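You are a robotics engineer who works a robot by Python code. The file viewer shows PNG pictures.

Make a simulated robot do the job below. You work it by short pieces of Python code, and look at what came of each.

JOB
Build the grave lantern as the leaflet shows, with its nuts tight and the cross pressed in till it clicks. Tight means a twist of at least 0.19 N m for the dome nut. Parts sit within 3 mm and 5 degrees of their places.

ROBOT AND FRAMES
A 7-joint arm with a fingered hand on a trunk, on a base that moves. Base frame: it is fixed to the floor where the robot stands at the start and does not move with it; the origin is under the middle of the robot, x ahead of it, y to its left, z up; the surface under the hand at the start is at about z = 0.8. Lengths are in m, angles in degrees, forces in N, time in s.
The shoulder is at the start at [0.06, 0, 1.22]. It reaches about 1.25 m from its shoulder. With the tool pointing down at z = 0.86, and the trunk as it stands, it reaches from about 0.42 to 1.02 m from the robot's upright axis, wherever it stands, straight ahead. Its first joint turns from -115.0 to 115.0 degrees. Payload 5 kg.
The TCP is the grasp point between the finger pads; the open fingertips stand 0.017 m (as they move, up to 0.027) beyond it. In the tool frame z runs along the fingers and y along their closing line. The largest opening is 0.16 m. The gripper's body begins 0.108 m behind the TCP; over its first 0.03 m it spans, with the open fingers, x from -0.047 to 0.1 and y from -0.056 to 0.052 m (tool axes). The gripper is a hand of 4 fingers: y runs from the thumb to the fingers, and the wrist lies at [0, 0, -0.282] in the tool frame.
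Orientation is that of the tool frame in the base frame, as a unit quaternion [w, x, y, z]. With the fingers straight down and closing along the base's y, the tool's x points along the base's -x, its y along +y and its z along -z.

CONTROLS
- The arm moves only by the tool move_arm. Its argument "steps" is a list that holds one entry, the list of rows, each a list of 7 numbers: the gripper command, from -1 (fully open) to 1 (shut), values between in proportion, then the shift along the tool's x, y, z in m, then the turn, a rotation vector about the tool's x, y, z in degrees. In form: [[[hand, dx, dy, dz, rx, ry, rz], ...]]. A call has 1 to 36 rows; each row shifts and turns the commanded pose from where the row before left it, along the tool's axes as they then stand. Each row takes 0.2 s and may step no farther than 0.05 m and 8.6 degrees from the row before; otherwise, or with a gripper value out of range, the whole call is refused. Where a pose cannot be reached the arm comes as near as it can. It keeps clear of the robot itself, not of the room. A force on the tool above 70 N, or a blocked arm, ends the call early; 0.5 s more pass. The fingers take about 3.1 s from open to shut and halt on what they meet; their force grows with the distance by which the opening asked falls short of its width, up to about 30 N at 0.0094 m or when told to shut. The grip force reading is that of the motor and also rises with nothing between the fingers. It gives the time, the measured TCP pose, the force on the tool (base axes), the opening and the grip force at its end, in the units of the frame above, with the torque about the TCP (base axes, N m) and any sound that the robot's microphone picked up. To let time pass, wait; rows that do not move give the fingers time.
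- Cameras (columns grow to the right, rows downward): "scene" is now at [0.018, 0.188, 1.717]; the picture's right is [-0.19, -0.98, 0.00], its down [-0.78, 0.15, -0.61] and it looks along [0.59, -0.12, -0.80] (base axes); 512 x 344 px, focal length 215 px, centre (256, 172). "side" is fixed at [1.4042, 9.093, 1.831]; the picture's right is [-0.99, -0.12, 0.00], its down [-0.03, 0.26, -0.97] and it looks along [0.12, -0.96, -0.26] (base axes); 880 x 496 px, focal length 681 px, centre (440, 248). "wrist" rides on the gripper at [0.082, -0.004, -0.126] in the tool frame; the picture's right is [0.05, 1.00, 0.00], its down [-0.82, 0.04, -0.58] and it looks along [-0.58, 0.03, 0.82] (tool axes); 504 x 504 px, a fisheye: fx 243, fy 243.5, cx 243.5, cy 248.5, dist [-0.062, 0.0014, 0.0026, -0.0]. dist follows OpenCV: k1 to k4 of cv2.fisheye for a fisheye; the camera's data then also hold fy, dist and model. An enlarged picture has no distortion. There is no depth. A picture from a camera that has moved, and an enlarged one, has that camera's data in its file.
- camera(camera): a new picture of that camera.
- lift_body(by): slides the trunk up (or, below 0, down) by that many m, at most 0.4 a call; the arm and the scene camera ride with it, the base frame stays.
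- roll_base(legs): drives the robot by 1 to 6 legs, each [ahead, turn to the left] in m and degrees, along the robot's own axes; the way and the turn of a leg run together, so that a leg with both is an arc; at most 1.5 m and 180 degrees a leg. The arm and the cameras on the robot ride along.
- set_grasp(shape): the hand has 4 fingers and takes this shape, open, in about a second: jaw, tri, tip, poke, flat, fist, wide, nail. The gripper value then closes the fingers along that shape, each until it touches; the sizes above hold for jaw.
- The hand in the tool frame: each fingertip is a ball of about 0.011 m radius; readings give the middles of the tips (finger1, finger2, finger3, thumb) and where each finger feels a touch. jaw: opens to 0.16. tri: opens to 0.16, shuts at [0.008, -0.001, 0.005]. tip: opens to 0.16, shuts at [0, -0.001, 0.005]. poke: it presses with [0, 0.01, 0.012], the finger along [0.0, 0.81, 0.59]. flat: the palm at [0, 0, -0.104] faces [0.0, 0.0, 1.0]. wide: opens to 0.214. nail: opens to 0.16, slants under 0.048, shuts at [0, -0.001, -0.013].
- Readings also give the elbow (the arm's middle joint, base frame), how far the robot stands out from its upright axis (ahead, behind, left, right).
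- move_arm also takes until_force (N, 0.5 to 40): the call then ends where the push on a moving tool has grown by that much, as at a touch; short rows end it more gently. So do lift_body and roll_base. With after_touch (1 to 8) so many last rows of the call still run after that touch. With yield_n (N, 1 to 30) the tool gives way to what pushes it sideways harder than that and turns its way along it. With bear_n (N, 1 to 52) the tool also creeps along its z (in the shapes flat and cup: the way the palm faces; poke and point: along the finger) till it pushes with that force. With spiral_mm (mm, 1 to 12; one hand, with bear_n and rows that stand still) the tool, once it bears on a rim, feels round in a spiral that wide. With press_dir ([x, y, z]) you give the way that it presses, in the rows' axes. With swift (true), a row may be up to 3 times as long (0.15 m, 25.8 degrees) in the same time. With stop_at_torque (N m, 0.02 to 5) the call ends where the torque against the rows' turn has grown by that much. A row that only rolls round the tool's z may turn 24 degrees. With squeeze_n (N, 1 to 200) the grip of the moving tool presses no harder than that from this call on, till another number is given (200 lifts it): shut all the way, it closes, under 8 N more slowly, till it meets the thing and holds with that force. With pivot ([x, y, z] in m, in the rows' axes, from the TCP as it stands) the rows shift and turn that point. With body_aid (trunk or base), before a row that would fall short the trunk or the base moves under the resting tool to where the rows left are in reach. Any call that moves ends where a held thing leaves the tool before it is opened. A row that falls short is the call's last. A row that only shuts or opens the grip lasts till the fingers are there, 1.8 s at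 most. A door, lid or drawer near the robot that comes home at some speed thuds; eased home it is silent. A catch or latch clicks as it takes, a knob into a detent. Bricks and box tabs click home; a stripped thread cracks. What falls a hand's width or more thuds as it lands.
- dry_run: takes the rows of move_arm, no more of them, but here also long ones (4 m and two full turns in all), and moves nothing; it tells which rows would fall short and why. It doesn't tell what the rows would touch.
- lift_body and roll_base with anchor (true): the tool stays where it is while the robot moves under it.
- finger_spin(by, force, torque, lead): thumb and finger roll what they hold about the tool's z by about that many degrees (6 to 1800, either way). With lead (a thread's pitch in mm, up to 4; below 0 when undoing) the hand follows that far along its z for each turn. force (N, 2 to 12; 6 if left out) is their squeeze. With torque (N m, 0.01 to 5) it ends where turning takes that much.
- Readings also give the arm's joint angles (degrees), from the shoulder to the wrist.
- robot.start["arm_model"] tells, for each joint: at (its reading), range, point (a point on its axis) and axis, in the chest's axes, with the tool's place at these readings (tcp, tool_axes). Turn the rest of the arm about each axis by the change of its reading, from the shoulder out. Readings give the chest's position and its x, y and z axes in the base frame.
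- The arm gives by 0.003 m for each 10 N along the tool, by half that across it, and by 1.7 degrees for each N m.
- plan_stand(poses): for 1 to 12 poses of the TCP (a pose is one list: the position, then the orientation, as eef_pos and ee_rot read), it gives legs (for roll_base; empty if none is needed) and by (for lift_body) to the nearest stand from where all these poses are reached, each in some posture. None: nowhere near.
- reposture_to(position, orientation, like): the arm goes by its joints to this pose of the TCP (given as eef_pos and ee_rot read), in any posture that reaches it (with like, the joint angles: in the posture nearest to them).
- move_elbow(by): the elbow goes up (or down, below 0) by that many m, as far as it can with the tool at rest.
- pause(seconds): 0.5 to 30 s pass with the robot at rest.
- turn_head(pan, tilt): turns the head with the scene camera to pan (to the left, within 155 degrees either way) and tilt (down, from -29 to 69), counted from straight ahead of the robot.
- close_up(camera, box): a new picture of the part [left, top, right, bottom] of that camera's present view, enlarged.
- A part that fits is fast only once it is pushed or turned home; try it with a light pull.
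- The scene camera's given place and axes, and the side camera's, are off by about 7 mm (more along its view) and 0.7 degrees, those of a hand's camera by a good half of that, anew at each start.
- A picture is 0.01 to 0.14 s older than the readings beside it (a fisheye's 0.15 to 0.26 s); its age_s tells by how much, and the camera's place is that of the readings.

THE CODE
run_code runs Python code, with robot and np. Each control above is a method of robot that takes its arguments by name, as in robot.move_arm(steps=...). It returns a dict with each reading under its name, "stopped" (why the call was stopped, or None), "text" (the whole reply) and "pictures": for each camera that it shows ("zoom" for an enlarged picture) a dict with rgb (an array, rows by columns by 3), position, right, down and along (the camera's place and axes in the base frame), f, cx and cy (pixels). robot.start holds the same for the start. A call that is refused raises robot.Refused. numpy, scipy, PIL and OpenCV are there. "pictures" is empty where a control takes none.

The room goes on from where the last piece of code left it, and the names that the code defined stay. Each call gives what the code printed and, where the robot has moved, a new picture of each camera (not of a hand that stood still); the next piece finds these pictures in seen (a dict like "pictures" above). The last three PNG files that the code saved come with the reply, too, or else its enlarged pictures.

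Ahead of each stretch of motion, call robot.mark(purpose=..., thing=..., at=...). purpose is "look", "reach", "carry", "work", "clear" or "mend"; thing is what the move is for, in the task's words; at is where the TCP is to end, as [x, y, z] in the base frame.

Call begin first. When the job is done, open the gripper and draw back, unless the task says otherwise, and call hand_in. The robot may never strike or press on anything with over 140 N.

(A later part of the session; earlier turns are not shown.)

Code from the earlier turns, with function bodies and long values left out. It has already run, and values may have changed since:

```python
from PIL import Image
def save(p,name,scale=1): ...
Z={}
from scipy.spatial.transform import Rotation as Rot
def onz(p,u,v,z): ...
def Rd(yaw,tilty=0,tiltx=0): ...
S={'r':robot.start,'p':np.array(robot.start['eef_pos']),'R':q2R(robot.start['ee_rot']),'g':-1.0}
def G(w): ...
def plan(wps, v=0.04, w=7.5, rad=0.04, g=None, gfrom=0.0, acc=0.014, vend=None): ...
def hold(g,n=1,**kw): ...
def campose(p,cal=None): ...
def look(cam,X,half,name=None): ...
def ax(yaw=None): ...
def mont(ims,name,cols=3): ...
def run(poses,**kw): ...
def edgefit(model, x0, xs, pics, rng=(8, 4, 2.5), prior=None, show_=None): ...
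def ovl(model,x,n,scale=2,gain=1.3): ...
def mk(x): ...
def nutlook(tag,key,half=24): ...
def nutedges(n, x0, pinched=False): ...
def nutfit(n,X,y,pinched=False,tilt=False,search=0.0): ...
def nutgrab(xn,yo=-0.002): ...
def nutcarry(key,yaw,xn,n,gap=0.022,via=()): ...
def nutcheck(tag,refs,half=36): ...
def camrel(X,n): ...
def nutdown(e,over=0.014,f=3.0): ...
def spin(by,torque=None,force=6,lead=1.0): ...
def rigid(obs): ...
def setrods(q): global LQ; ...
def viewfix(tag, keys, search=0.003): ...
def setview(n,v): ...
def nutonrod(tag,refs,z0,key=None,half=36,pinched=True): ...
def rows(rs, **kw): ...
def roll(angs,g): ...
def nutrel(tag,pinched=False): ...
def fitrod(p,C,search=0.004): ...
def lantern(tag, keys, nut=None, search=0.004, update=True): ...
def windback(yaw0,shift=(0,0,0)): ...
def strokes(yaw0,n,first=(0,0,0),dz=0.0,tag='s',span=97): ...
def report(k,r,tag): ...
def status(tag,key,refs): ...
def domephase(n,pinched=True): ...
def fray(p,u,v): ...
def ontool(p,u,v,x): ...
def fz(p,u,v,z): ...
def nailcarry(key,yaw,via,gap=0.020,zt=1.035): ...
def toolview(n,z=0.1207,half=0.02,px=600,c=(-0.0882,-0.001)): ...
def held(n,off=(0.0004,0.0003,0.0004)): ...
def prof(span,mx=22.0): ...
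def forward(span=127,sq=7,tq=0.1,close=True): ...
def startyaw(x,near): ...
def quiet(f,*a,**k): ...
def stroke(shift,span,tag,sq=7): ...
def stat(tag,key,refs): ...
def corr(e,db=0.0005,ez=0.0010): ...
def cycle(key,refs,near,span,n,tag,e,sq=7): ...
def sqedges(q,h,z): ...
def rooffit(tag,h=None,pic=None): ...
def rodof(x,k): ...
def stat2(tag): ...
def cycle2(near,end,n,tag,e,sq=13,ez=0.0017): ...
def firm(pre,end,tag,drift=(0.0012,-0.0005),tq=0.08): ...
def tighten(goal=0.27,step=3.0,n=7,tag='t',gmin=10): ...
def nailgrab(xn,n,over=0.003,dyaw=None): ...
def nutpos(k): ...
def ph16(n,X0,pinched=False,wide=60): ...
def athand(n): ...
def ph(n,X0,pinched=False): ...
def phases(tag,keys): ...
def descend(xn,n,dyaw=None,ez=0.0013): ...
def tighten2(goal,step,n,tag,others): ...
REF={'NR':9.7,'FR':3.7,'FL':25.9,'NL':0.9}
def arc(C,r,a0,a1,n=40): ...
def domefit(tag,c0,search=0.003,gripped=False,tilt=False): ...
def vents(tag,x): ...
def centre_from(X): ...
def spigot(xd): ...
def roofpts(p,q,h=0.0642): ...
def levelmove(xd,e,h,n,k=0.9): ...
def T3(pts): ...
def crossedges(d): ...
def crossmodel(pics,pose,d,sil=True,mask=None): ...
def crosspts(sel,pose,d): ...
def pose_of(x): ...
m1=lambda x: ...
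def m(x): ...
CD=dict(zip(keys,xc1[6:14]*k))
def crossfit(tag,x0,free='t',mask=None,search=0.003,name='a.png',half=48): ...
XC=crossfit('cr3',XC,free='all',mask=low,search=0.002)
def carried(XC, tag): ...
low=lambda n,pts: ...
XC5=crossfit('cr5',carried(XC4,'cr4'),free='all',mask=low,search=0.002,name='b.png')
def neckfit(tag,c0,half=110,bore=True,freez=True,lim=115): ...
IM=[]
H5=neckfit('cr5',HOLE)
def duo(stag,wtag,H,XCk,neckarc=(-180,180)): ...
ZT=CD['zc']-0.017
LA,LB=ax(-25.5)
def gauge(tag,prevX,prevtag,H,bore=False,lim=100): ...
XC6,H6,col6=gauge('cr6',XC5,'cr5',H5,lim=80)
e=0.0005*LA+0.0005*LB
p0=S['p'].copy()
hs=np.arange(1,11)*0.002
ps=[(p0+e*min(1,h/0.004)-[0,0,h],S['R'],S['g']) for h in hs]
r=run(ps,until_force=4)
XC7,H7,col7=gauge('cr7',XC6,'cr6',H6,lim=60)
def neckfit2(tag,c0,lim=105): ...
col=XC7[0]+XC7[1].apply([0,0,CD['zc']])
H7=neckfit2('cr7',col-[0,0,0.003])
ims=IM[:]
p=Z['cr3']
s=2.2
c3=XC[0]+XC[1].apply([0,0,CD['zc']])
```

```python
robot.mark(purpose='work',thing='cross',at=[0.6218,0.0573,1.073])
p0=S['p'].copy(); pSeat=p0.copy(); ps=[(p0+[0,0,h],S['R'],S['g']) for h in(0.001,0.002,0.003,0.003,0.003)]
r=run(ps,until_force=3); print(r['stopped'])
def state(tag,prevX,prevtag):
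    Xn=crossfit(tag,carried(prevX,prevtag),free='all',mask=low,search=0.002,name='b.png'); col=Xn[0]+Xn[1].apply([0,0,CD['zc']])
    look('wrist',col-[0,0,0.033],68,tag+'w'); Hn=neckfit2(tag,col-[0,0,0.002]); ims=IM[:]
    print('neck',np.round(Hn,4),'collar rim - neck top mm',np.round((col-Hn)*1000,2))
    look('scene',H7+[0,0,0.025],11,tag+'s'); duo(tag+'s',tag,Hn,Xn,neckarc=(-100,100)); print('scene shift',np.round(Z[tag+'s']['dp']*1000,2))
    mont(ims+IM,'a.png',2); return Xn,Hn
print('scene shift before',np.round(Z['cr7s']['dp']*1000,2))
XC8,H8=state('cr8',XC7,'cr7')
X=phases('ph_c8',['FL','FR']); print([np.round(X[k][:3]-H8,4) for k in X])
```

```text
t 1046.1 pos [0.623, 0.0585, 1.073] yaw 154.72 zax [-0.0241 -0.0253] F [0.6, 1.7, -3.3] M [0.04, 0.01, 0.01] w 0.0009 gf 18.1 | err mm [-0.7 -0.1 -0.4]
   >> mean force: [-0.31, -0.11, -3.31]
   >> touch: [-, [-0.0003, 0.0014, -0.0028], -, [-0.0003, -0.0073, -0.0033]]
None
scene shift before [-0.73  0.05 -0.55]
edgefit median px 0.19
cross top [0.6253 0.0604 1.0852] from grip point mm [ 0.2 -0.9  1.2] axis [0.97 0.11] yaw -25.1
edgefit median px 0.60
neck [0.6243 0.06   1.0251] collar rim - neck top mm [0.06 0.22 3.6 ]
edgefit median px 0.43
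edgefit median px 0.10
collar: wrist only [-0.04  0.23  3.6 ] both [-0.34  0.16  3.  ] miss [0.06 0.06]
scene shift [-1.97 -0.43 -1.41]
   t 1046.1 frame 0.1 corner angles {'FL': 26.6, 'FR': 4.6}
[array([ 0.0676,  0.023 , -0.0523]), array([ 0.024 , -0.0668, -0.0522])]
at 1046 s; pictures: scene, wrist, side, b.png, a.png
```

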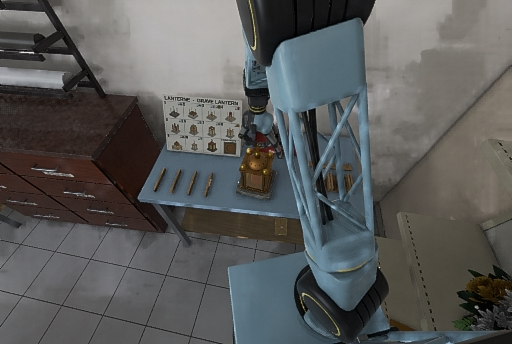

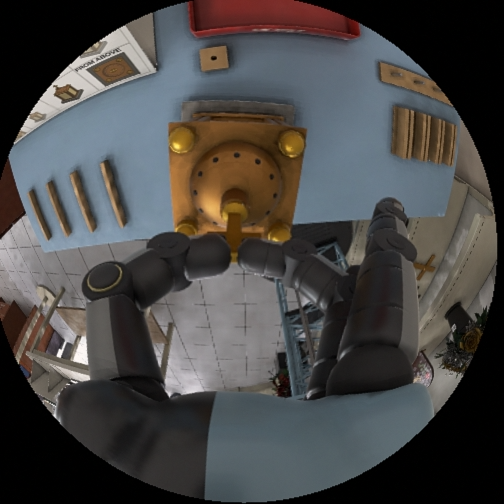

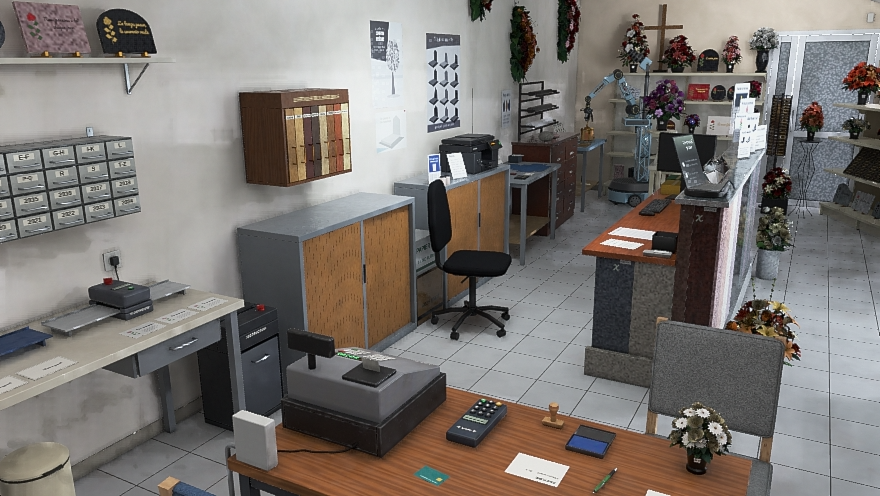

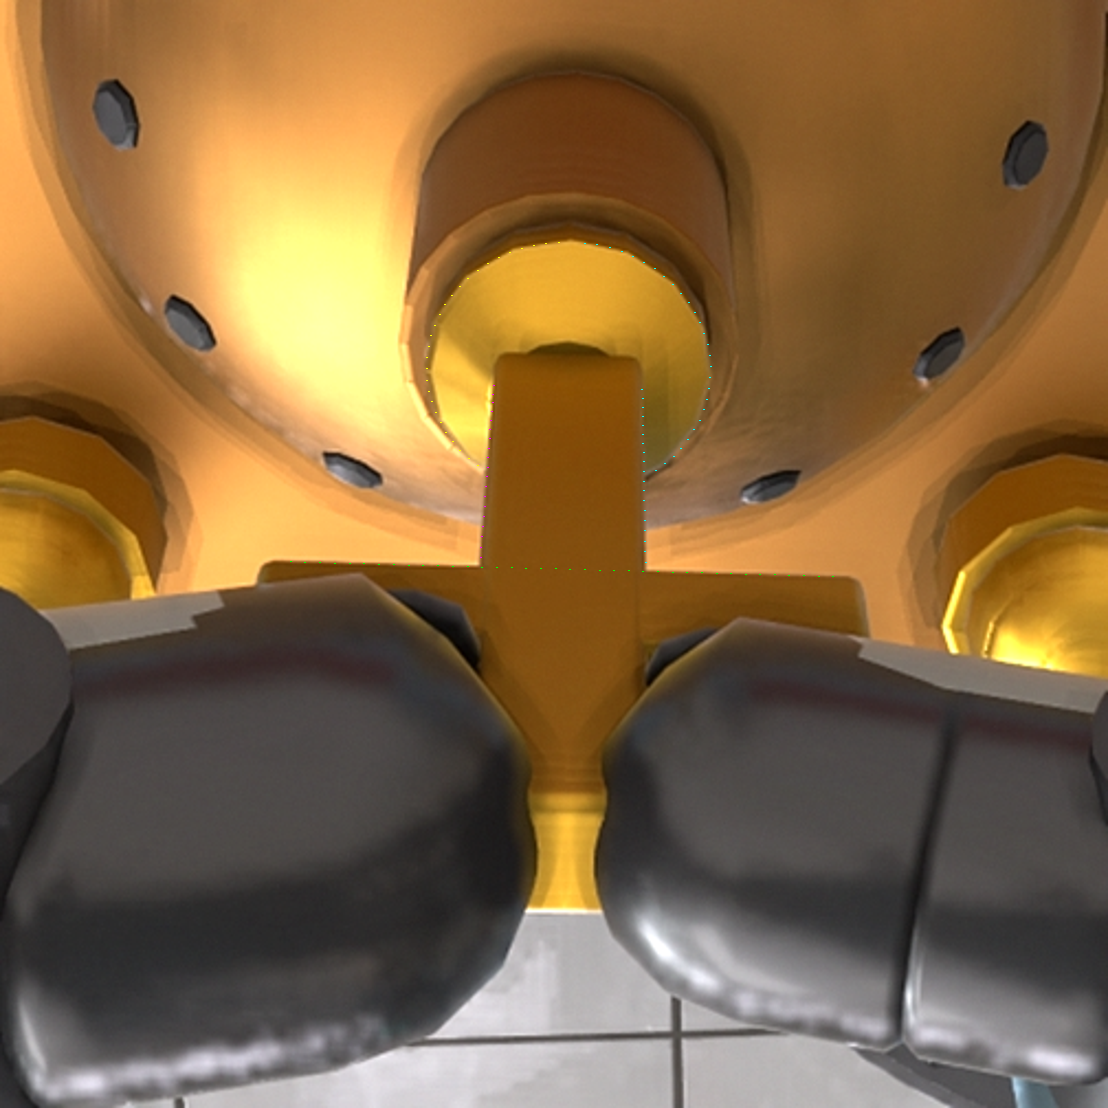

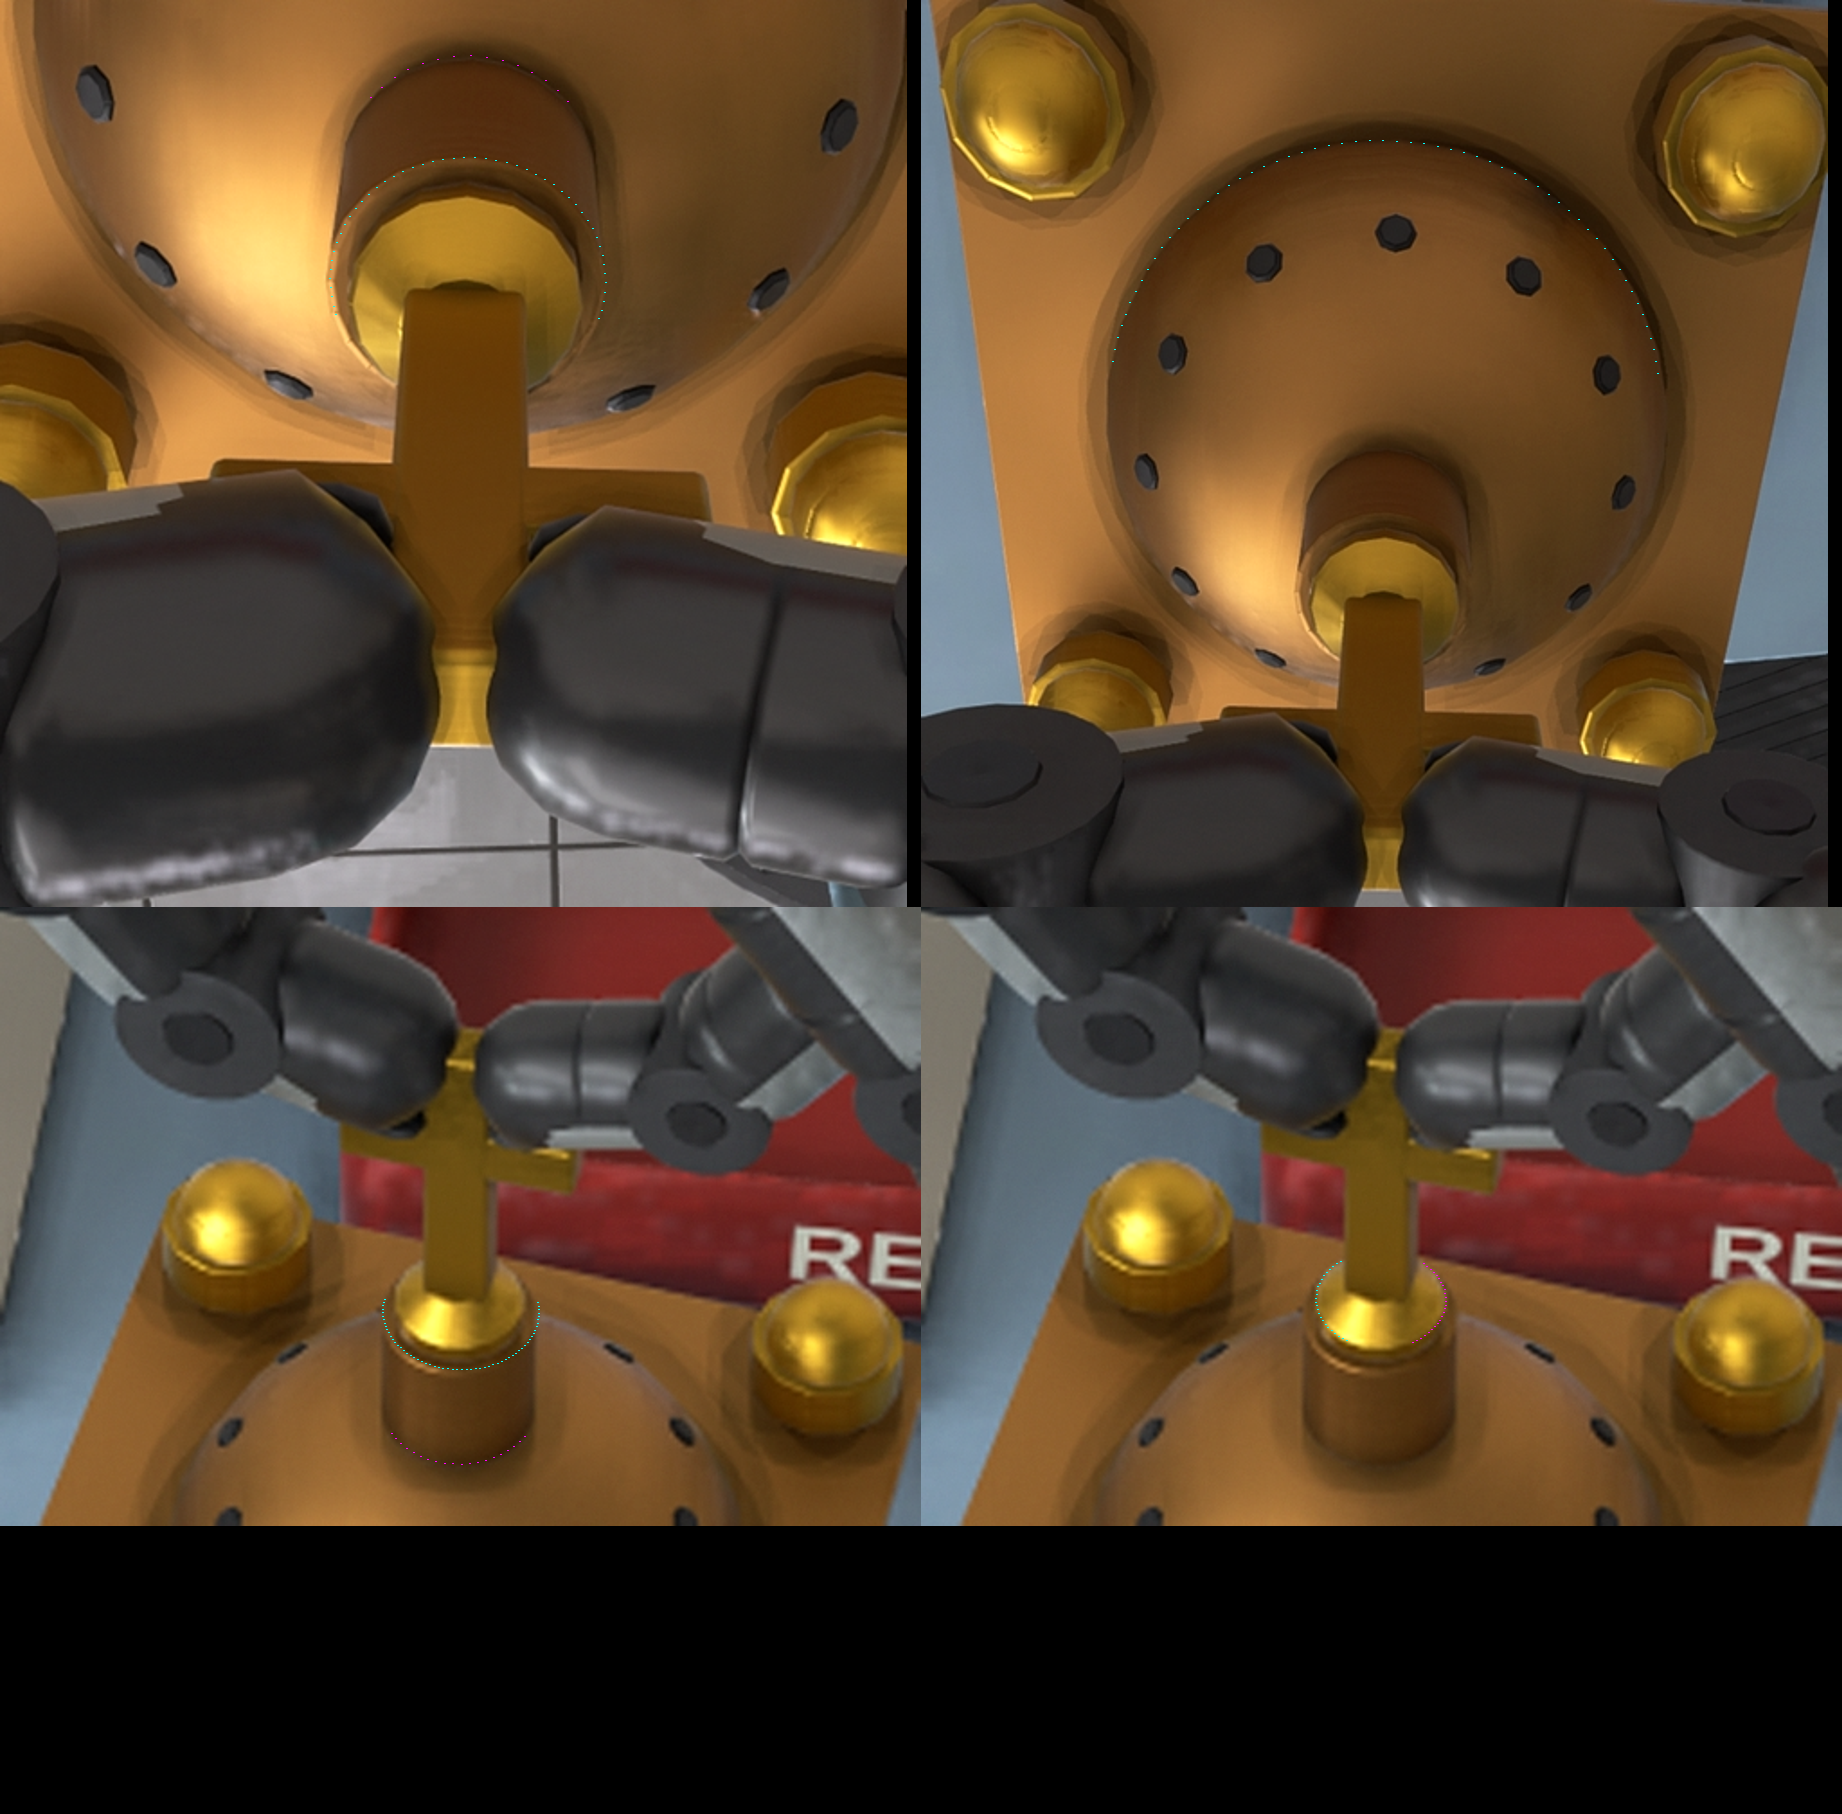

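```python
robot.mark(purpose='work',thing='cross',at=[0.6218,0.0573,1.0695])
p0=S['p'].copy(); ps=[(p0-[0,0,h],S['R'],S['g']) for h in(0.001,0.002,0.003,0.0038,0.0038,0.0038)]
r=run(ps,until_force=6); print(r['stopped'])
XC9,H9=state('cr9',XC8,'cr8')
X=phases('ph_c9',['FL','FR'])
def off_centre(X,H):
    a_,b_=X['FR'][:3],X['FL'][:3]; d=(b_-a_)[:2]; L=np.linalg.norm(d); u=d/L; c=(a_+b_)[:2]/2+0.05*np.array([-u[1],u[0]])
    print('spacing %.2f'%(L*1000),'lantern yaw %.2f'%(np.degrees(np.arctan2(u[1],u[0]))-90),'neck off centre mm',np.round((H[:2]-c)*1000,2),'neck above nut base %.1f'%((H[2]-(a_[2]+b_[2])/2)*1000))
off_centre(X,H9)
```

```text
t 1047.5 pos [0.6219, 0.0583, 1.0701] yaw 154.83 zax [-0.0213 -0.0219] F [-1.0, -0.9, 1.8] M [0.01, 0.02, -0.01] w 0.0009 gf 17.7 | err mm [-1.8 -0.3  0.5]
   >> mean force: [-0.9, -0.61, 1.97]
   >> touch: [-, [-0.0005, 0.0019, -0.0037], -, [0.0, -0.008, -0.0024]]
None
edgefit median px 0.21
cross top [0.6224 0.0603 1.0817] from grip point mm [-0.8 -0.7  2.7] axis [-0.18  0.05] yaw -25.1
edgefit median px 0.36
neck [0.6238 0.0596 1.0248] collar rim - neck top mm [-1.22  0.65  0.4 ]
edgefit median px 0.32
edgefit median px 0.29
collar: wrist only [-1.38  0.07  0.4 ] both [-0.17  0.15  2.7 ] miss [0.07 0.07]
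scene shift [-1.29 -0.62 -0.87]
   t 1047.5 frame 0.2 corner angles {'FL': 26.6, 'FR': 4.6}
spacing 99.84 lantern yaw -25.81 neck off centre mm [-0.55 -0.39] neck above nut base 52.2
at 1048 s; pictures: scene, wrist, side, b.png, a.png
```

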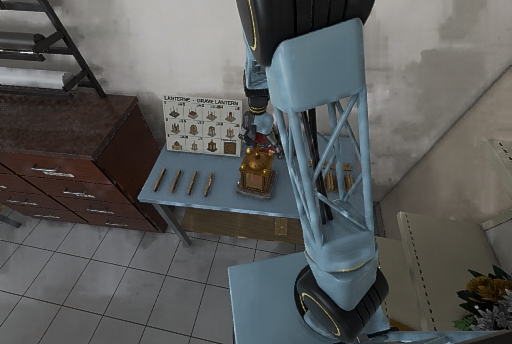

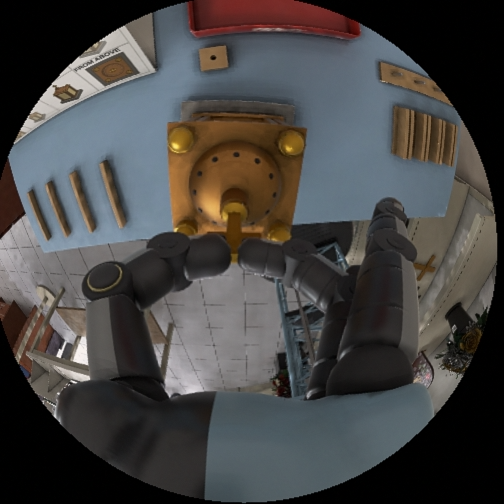

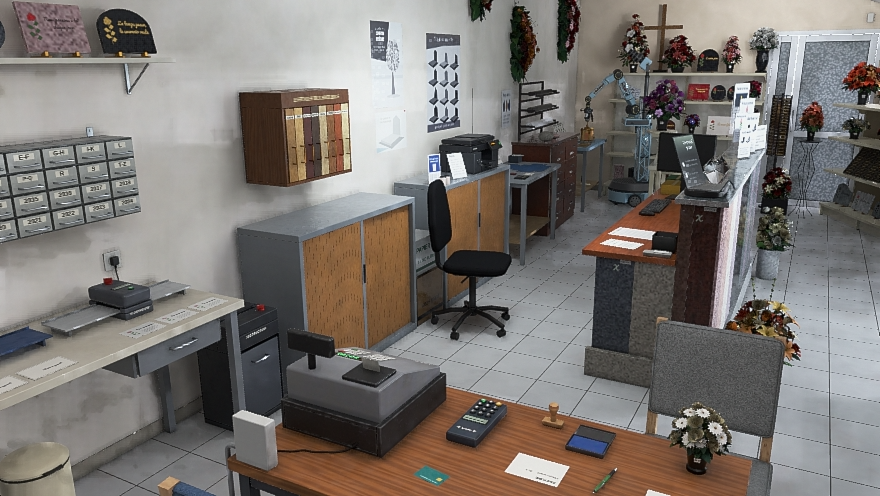

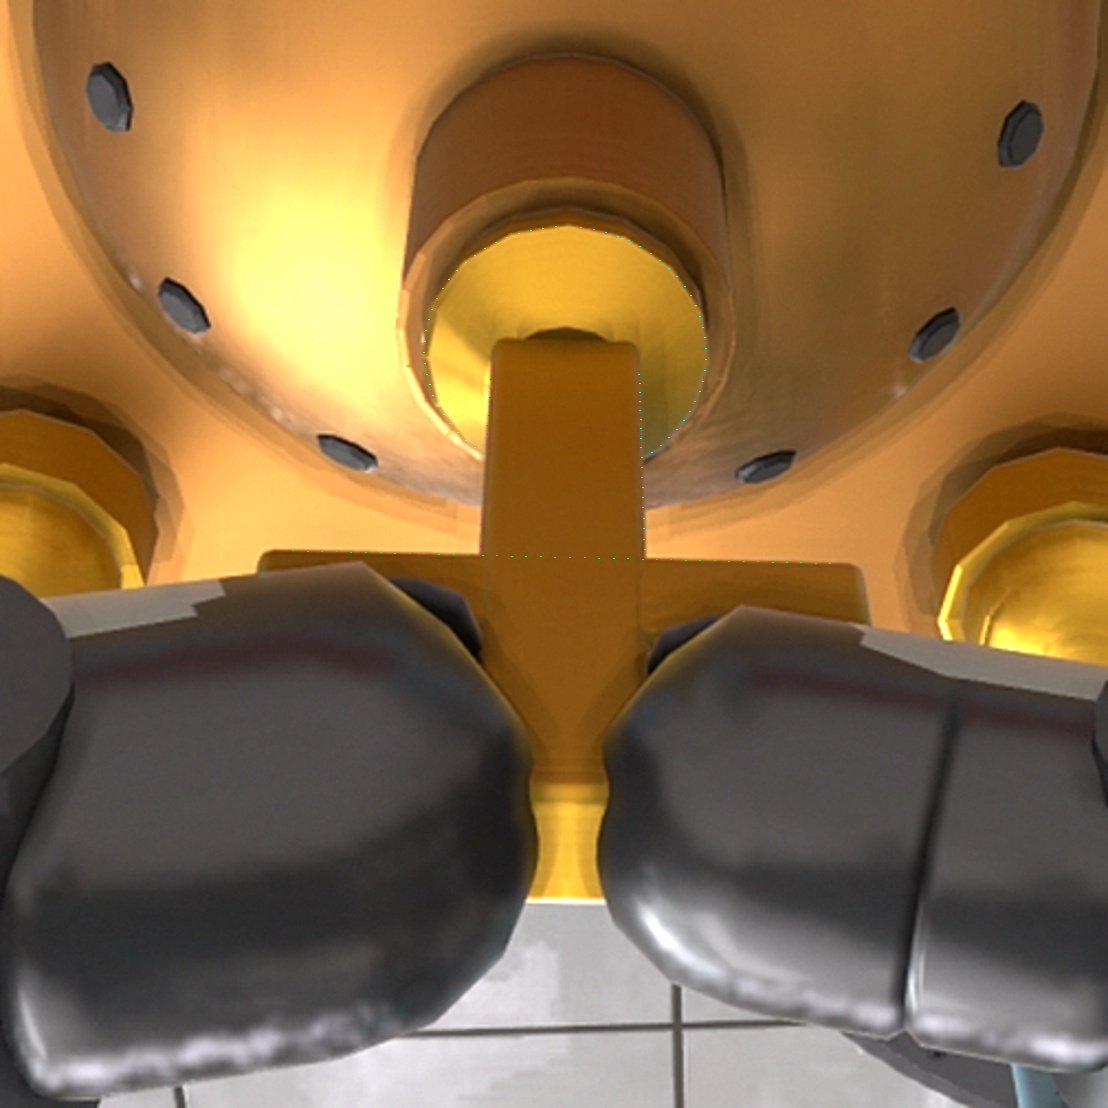

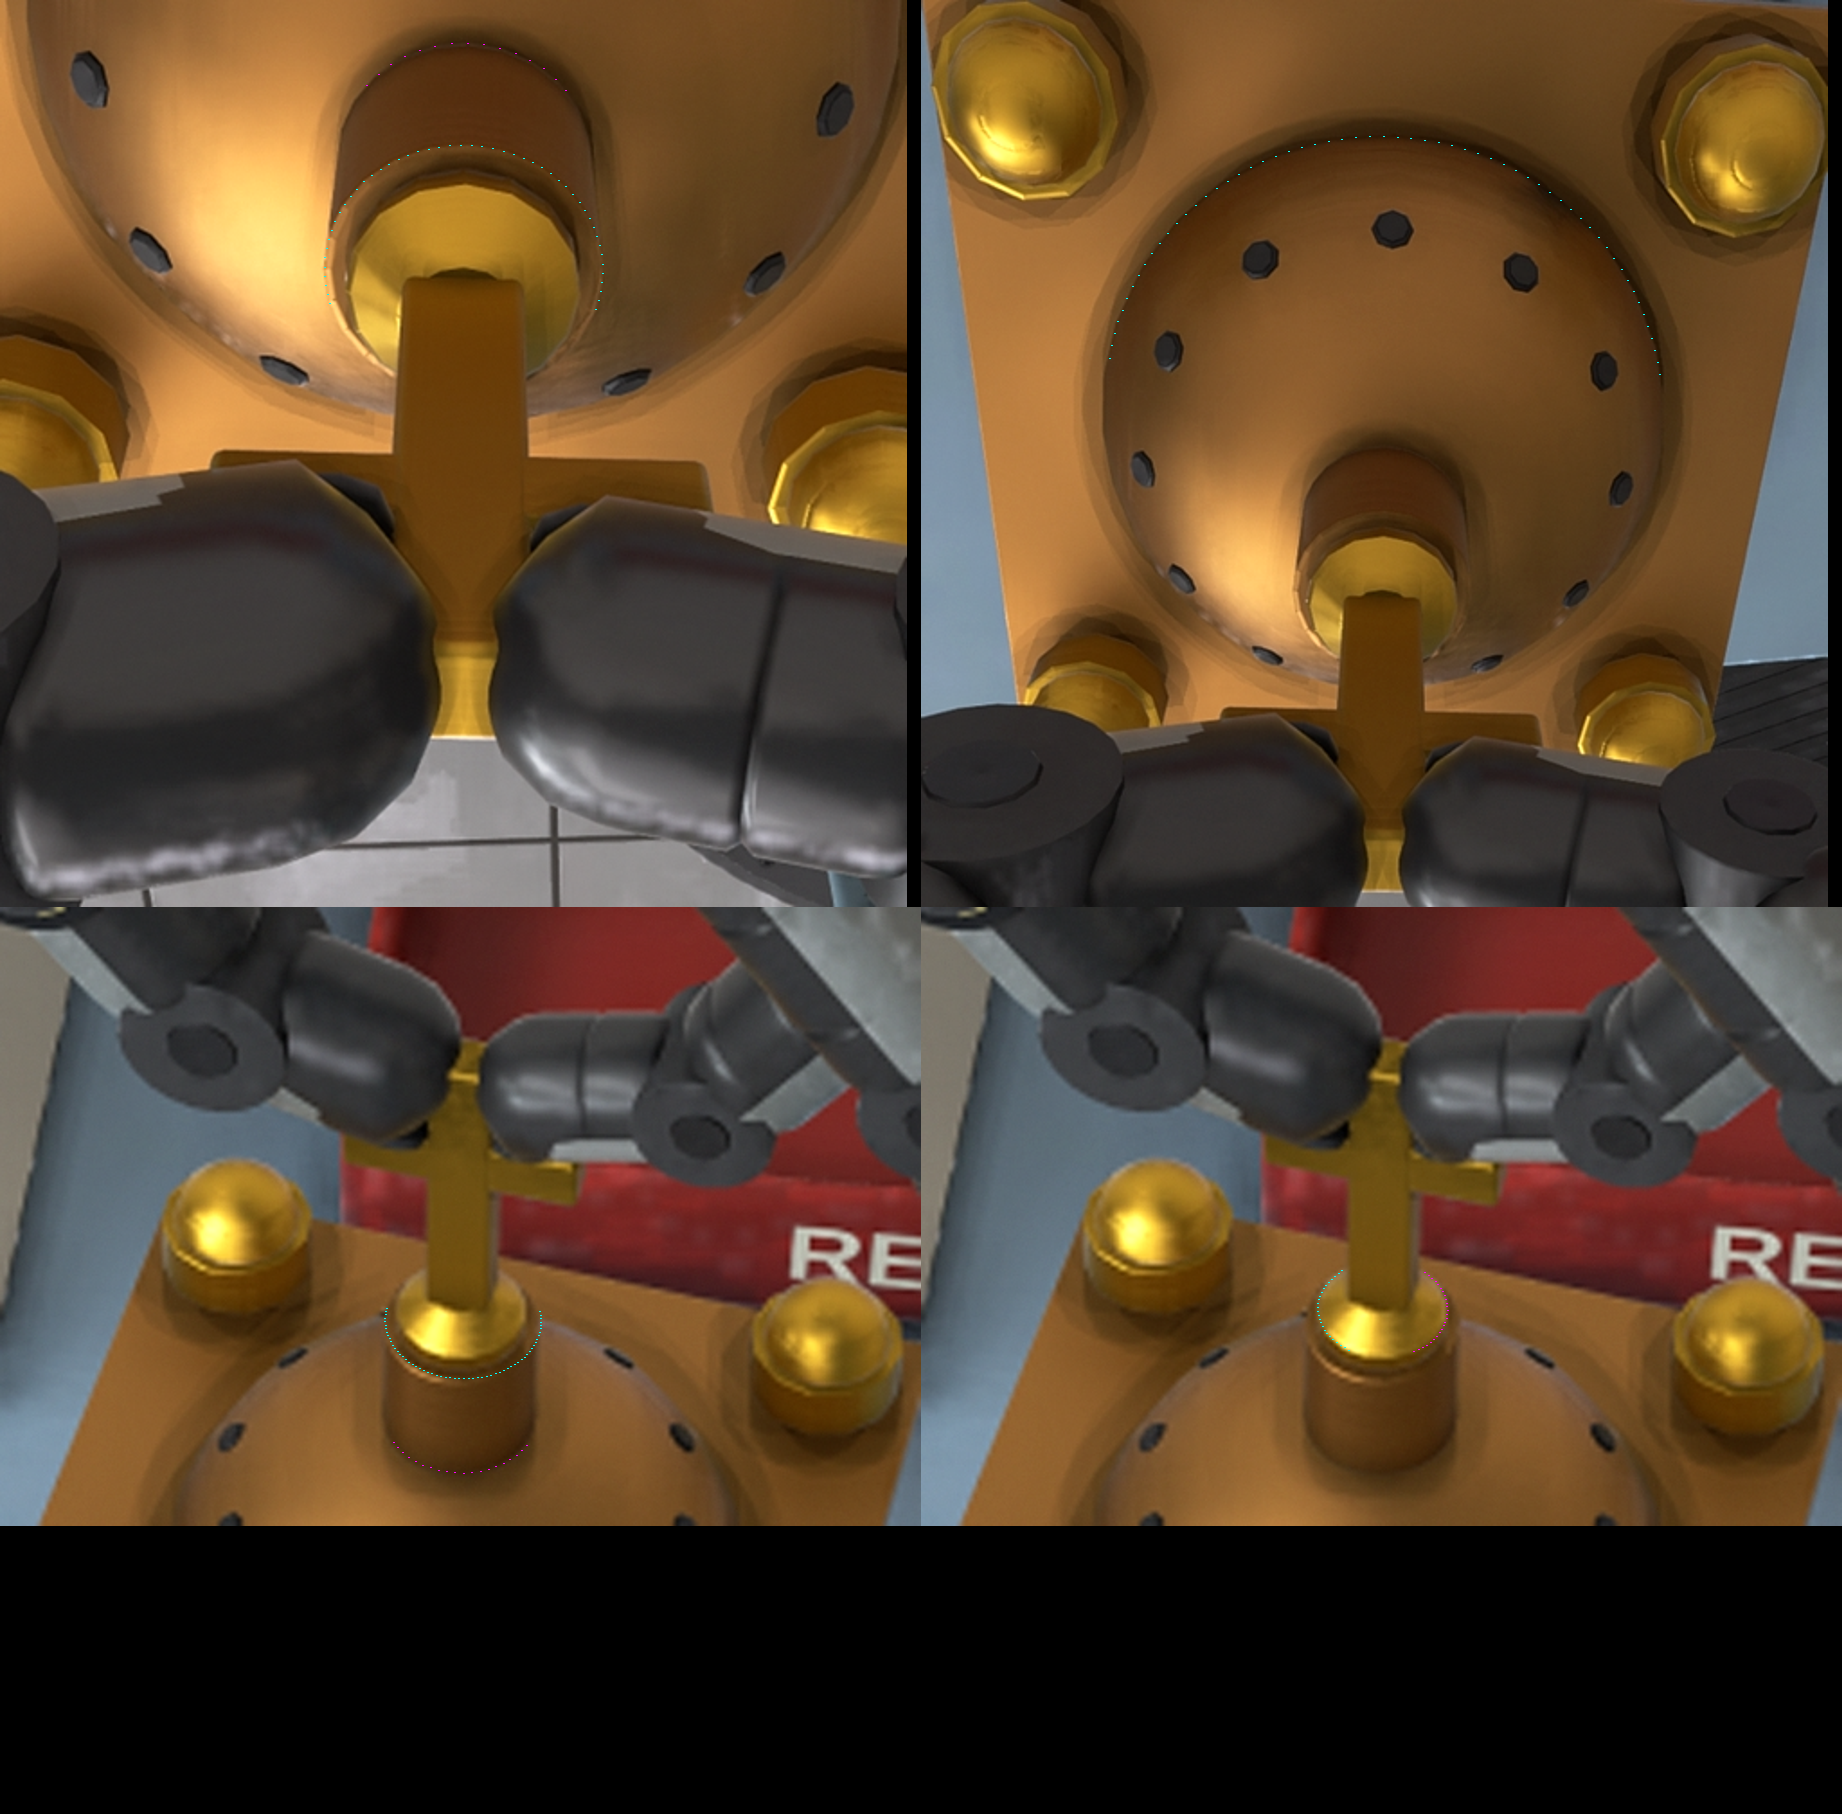

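```python
robot.mark(purpose='clear',thing='cross',at=[0.623,0.059,1.125])
r=hold(G(0.036),1)
ps=plan([(S['p']+[0,0,0.055],Rd(-205.5))],v=0.02,acc=0.007)
r=run(ps+[ps[-1]])
X=phases('ph_end',list(REF)); print(REF)
Pm=np.array([X[k][:3] for k in X]); print('nut heights over mean',np.round((Pm[:,2]-Pm[:,2].mean())*1000,1),'centre',Pm.mean(0))
XCe=crossfit('cre',(np.r_[Pm.mean(0)[:2],Pm[:,2].mean()+0.0522+0.0592],Rot.from_euler('z',-25.3,degrees=True)),free='all',search=0.002,name='b.png',half=42)
col=XCe[0]+XCe[1].apply([0,0,CD['zc']]); look('wrist',col-[0,0,0.033],62,'crew'); He=neckfit2('cre',col-[0,0,0.0027])
print('neck off centre / above nut base mm',np.round((He-Pm.mean(0))*1000,2),'collar',np.round((col-He)*1000,2))
q=look('scene',np.r_[He[:2],0.94],42,'end_s')
mont([IM[1],Image.fromarray(np.asarray(q['rgb']).astype(np.uint8)).resize((940,632),Image.LANCZOS)],'a.png',2)
```

```text
t 1049.3 pos [0.6216, 0.0573, 1.0685] yaw 154.72 zax [-0.0237 -0.0234] F [0.8, 0.6, -0.2] M [0.01, 0.0, -0.03] w 0.037 gf 0.1 | err mm [-2.1 -1.3 -1.1]
   >> mean force: [-0.11, -0.1, 0.86]
t 1050.7 pos [0.6235, 0.0587, 1.1232] yaw 154.35 zax [-0.0039  0.0009] F [0.7, 0.1, 0.2] M [0.01, 0.01, 0.01] w 0.0363 gf 0.1 | err mm [-0.2  0.1 -1.4]
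   t 1050.7 frame 0.2 corner angles {'NR': 10.6, 'FR': 4.7, 'FL': 26.3, 'NL': 1.5}
{'NR': 9.7, 'FR': 3.7, 'FL': 25.9, 'NL': 0.9}
nut heights over mean [ 0.2  0.4 -0.1 -0.5] centre [0.6261 0.0618 0.9751]
edgefit median px 0.36
cross top [0.6252 0.0603 1.086 ] from grip point mm [ 1.2 -0.6 54.6] axis [ 0.23 -0.67] yaw -25.1
edgefit median px 0.69
neck off centre / above nut base mm [-0.5  -0.63 53.17] collar [-0.68 -0.15  1.21]
at 1051 s; pictures: scene, wrist, side, b.png, a.png
```

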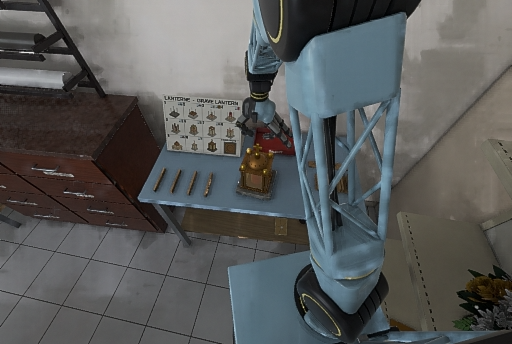

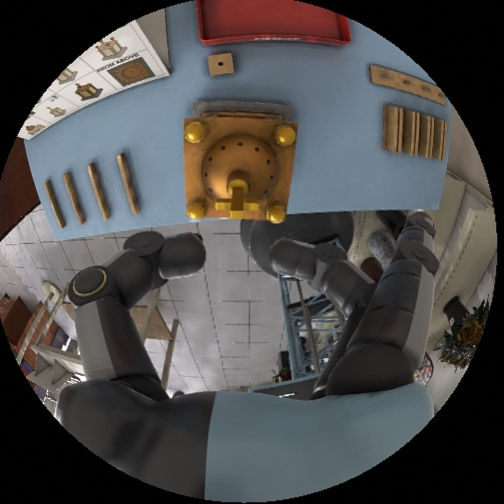

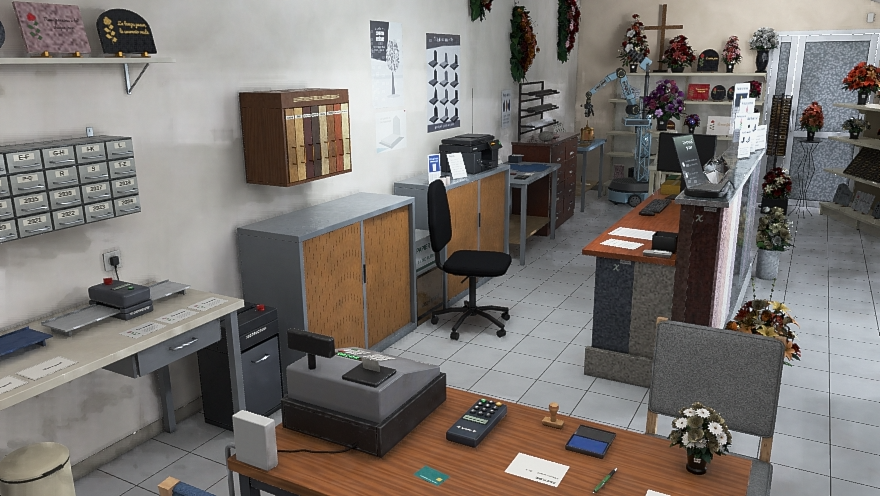

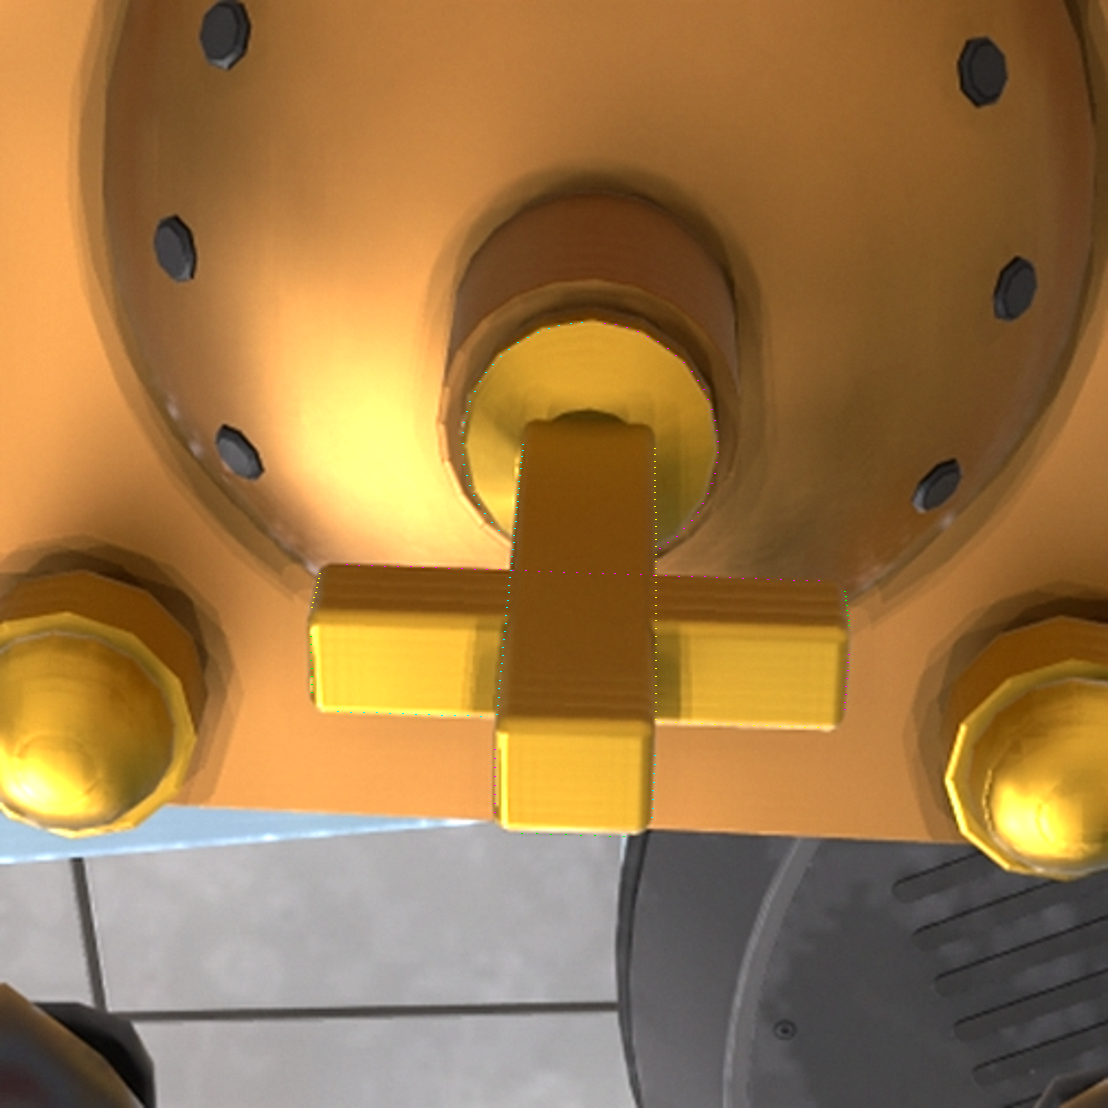

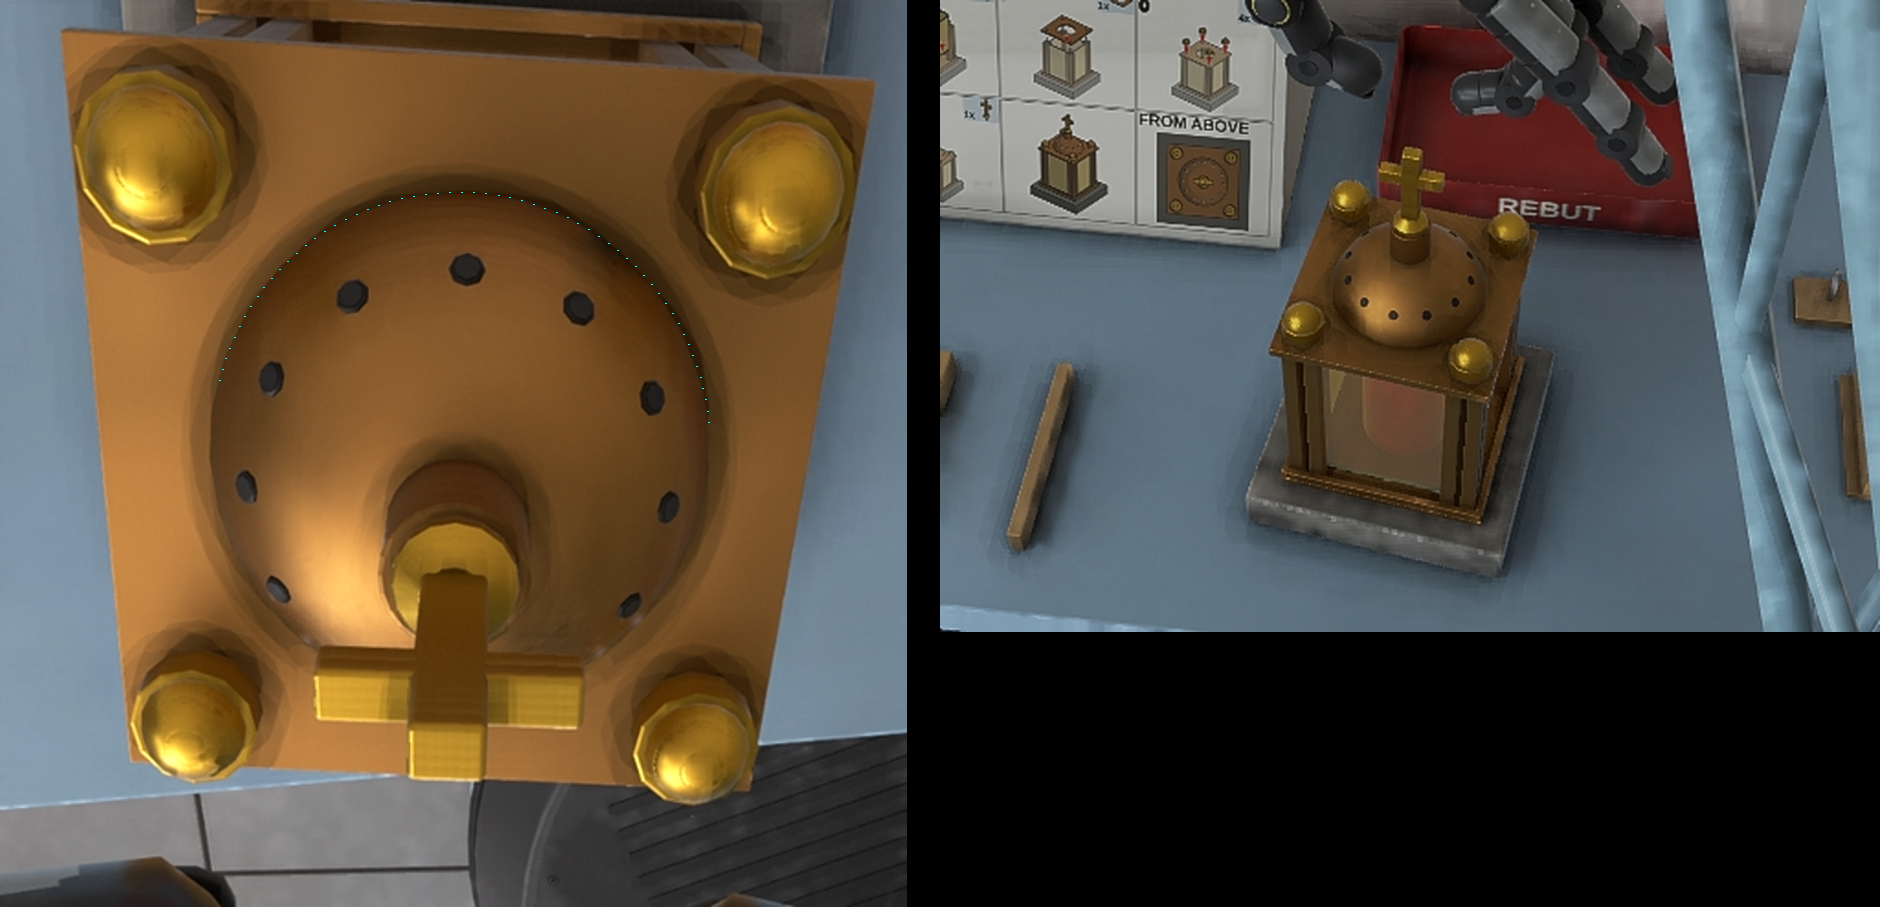

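```python
pe=np.array([0.585,0.0,1.24])
robot.mark(purpose='clear',thing='grave lantern',at=[float(v) for v in pe])
ps=plan([(S['p']+[0,0,0.06],None),(pe,None)],v=0.022,acc=0.007,rad=0.05,g=-1.0,gfrom=0.15)
r=run(ps+[ps[-1]]*3)
X=phases('ph_end2',list(REF))
a=robot.close_up(camera='scene',box=[160,92,250,160])['pictures']['zoom']; save(a,'a.png',3)
q=look('scene',np.r_[He[:2],0.94],36,'end_s2'); save(q,'b.png',2.5)
```

```text
t 1053.4 pos [0.5839, 0.0013, 1.239] yaw 154.46 zax [-0.0035  0.0028] F [0.4, 0.3, 0.7] M [0.0, -0.03, 0.02] w 0.1601 gf 0.0 | err mm [-1.1  1.3 -1. ]
   >> mean force: [0.05, 0.08, 0.13]
   t 1053.4 frame 0.2 corner angles {'NR': 10.5, 'FR': 5.2, 'FL': 26.4, 'NL': 1.4}
at 1053 s; pictures: scene, wrist, side, a.png, b.png
```

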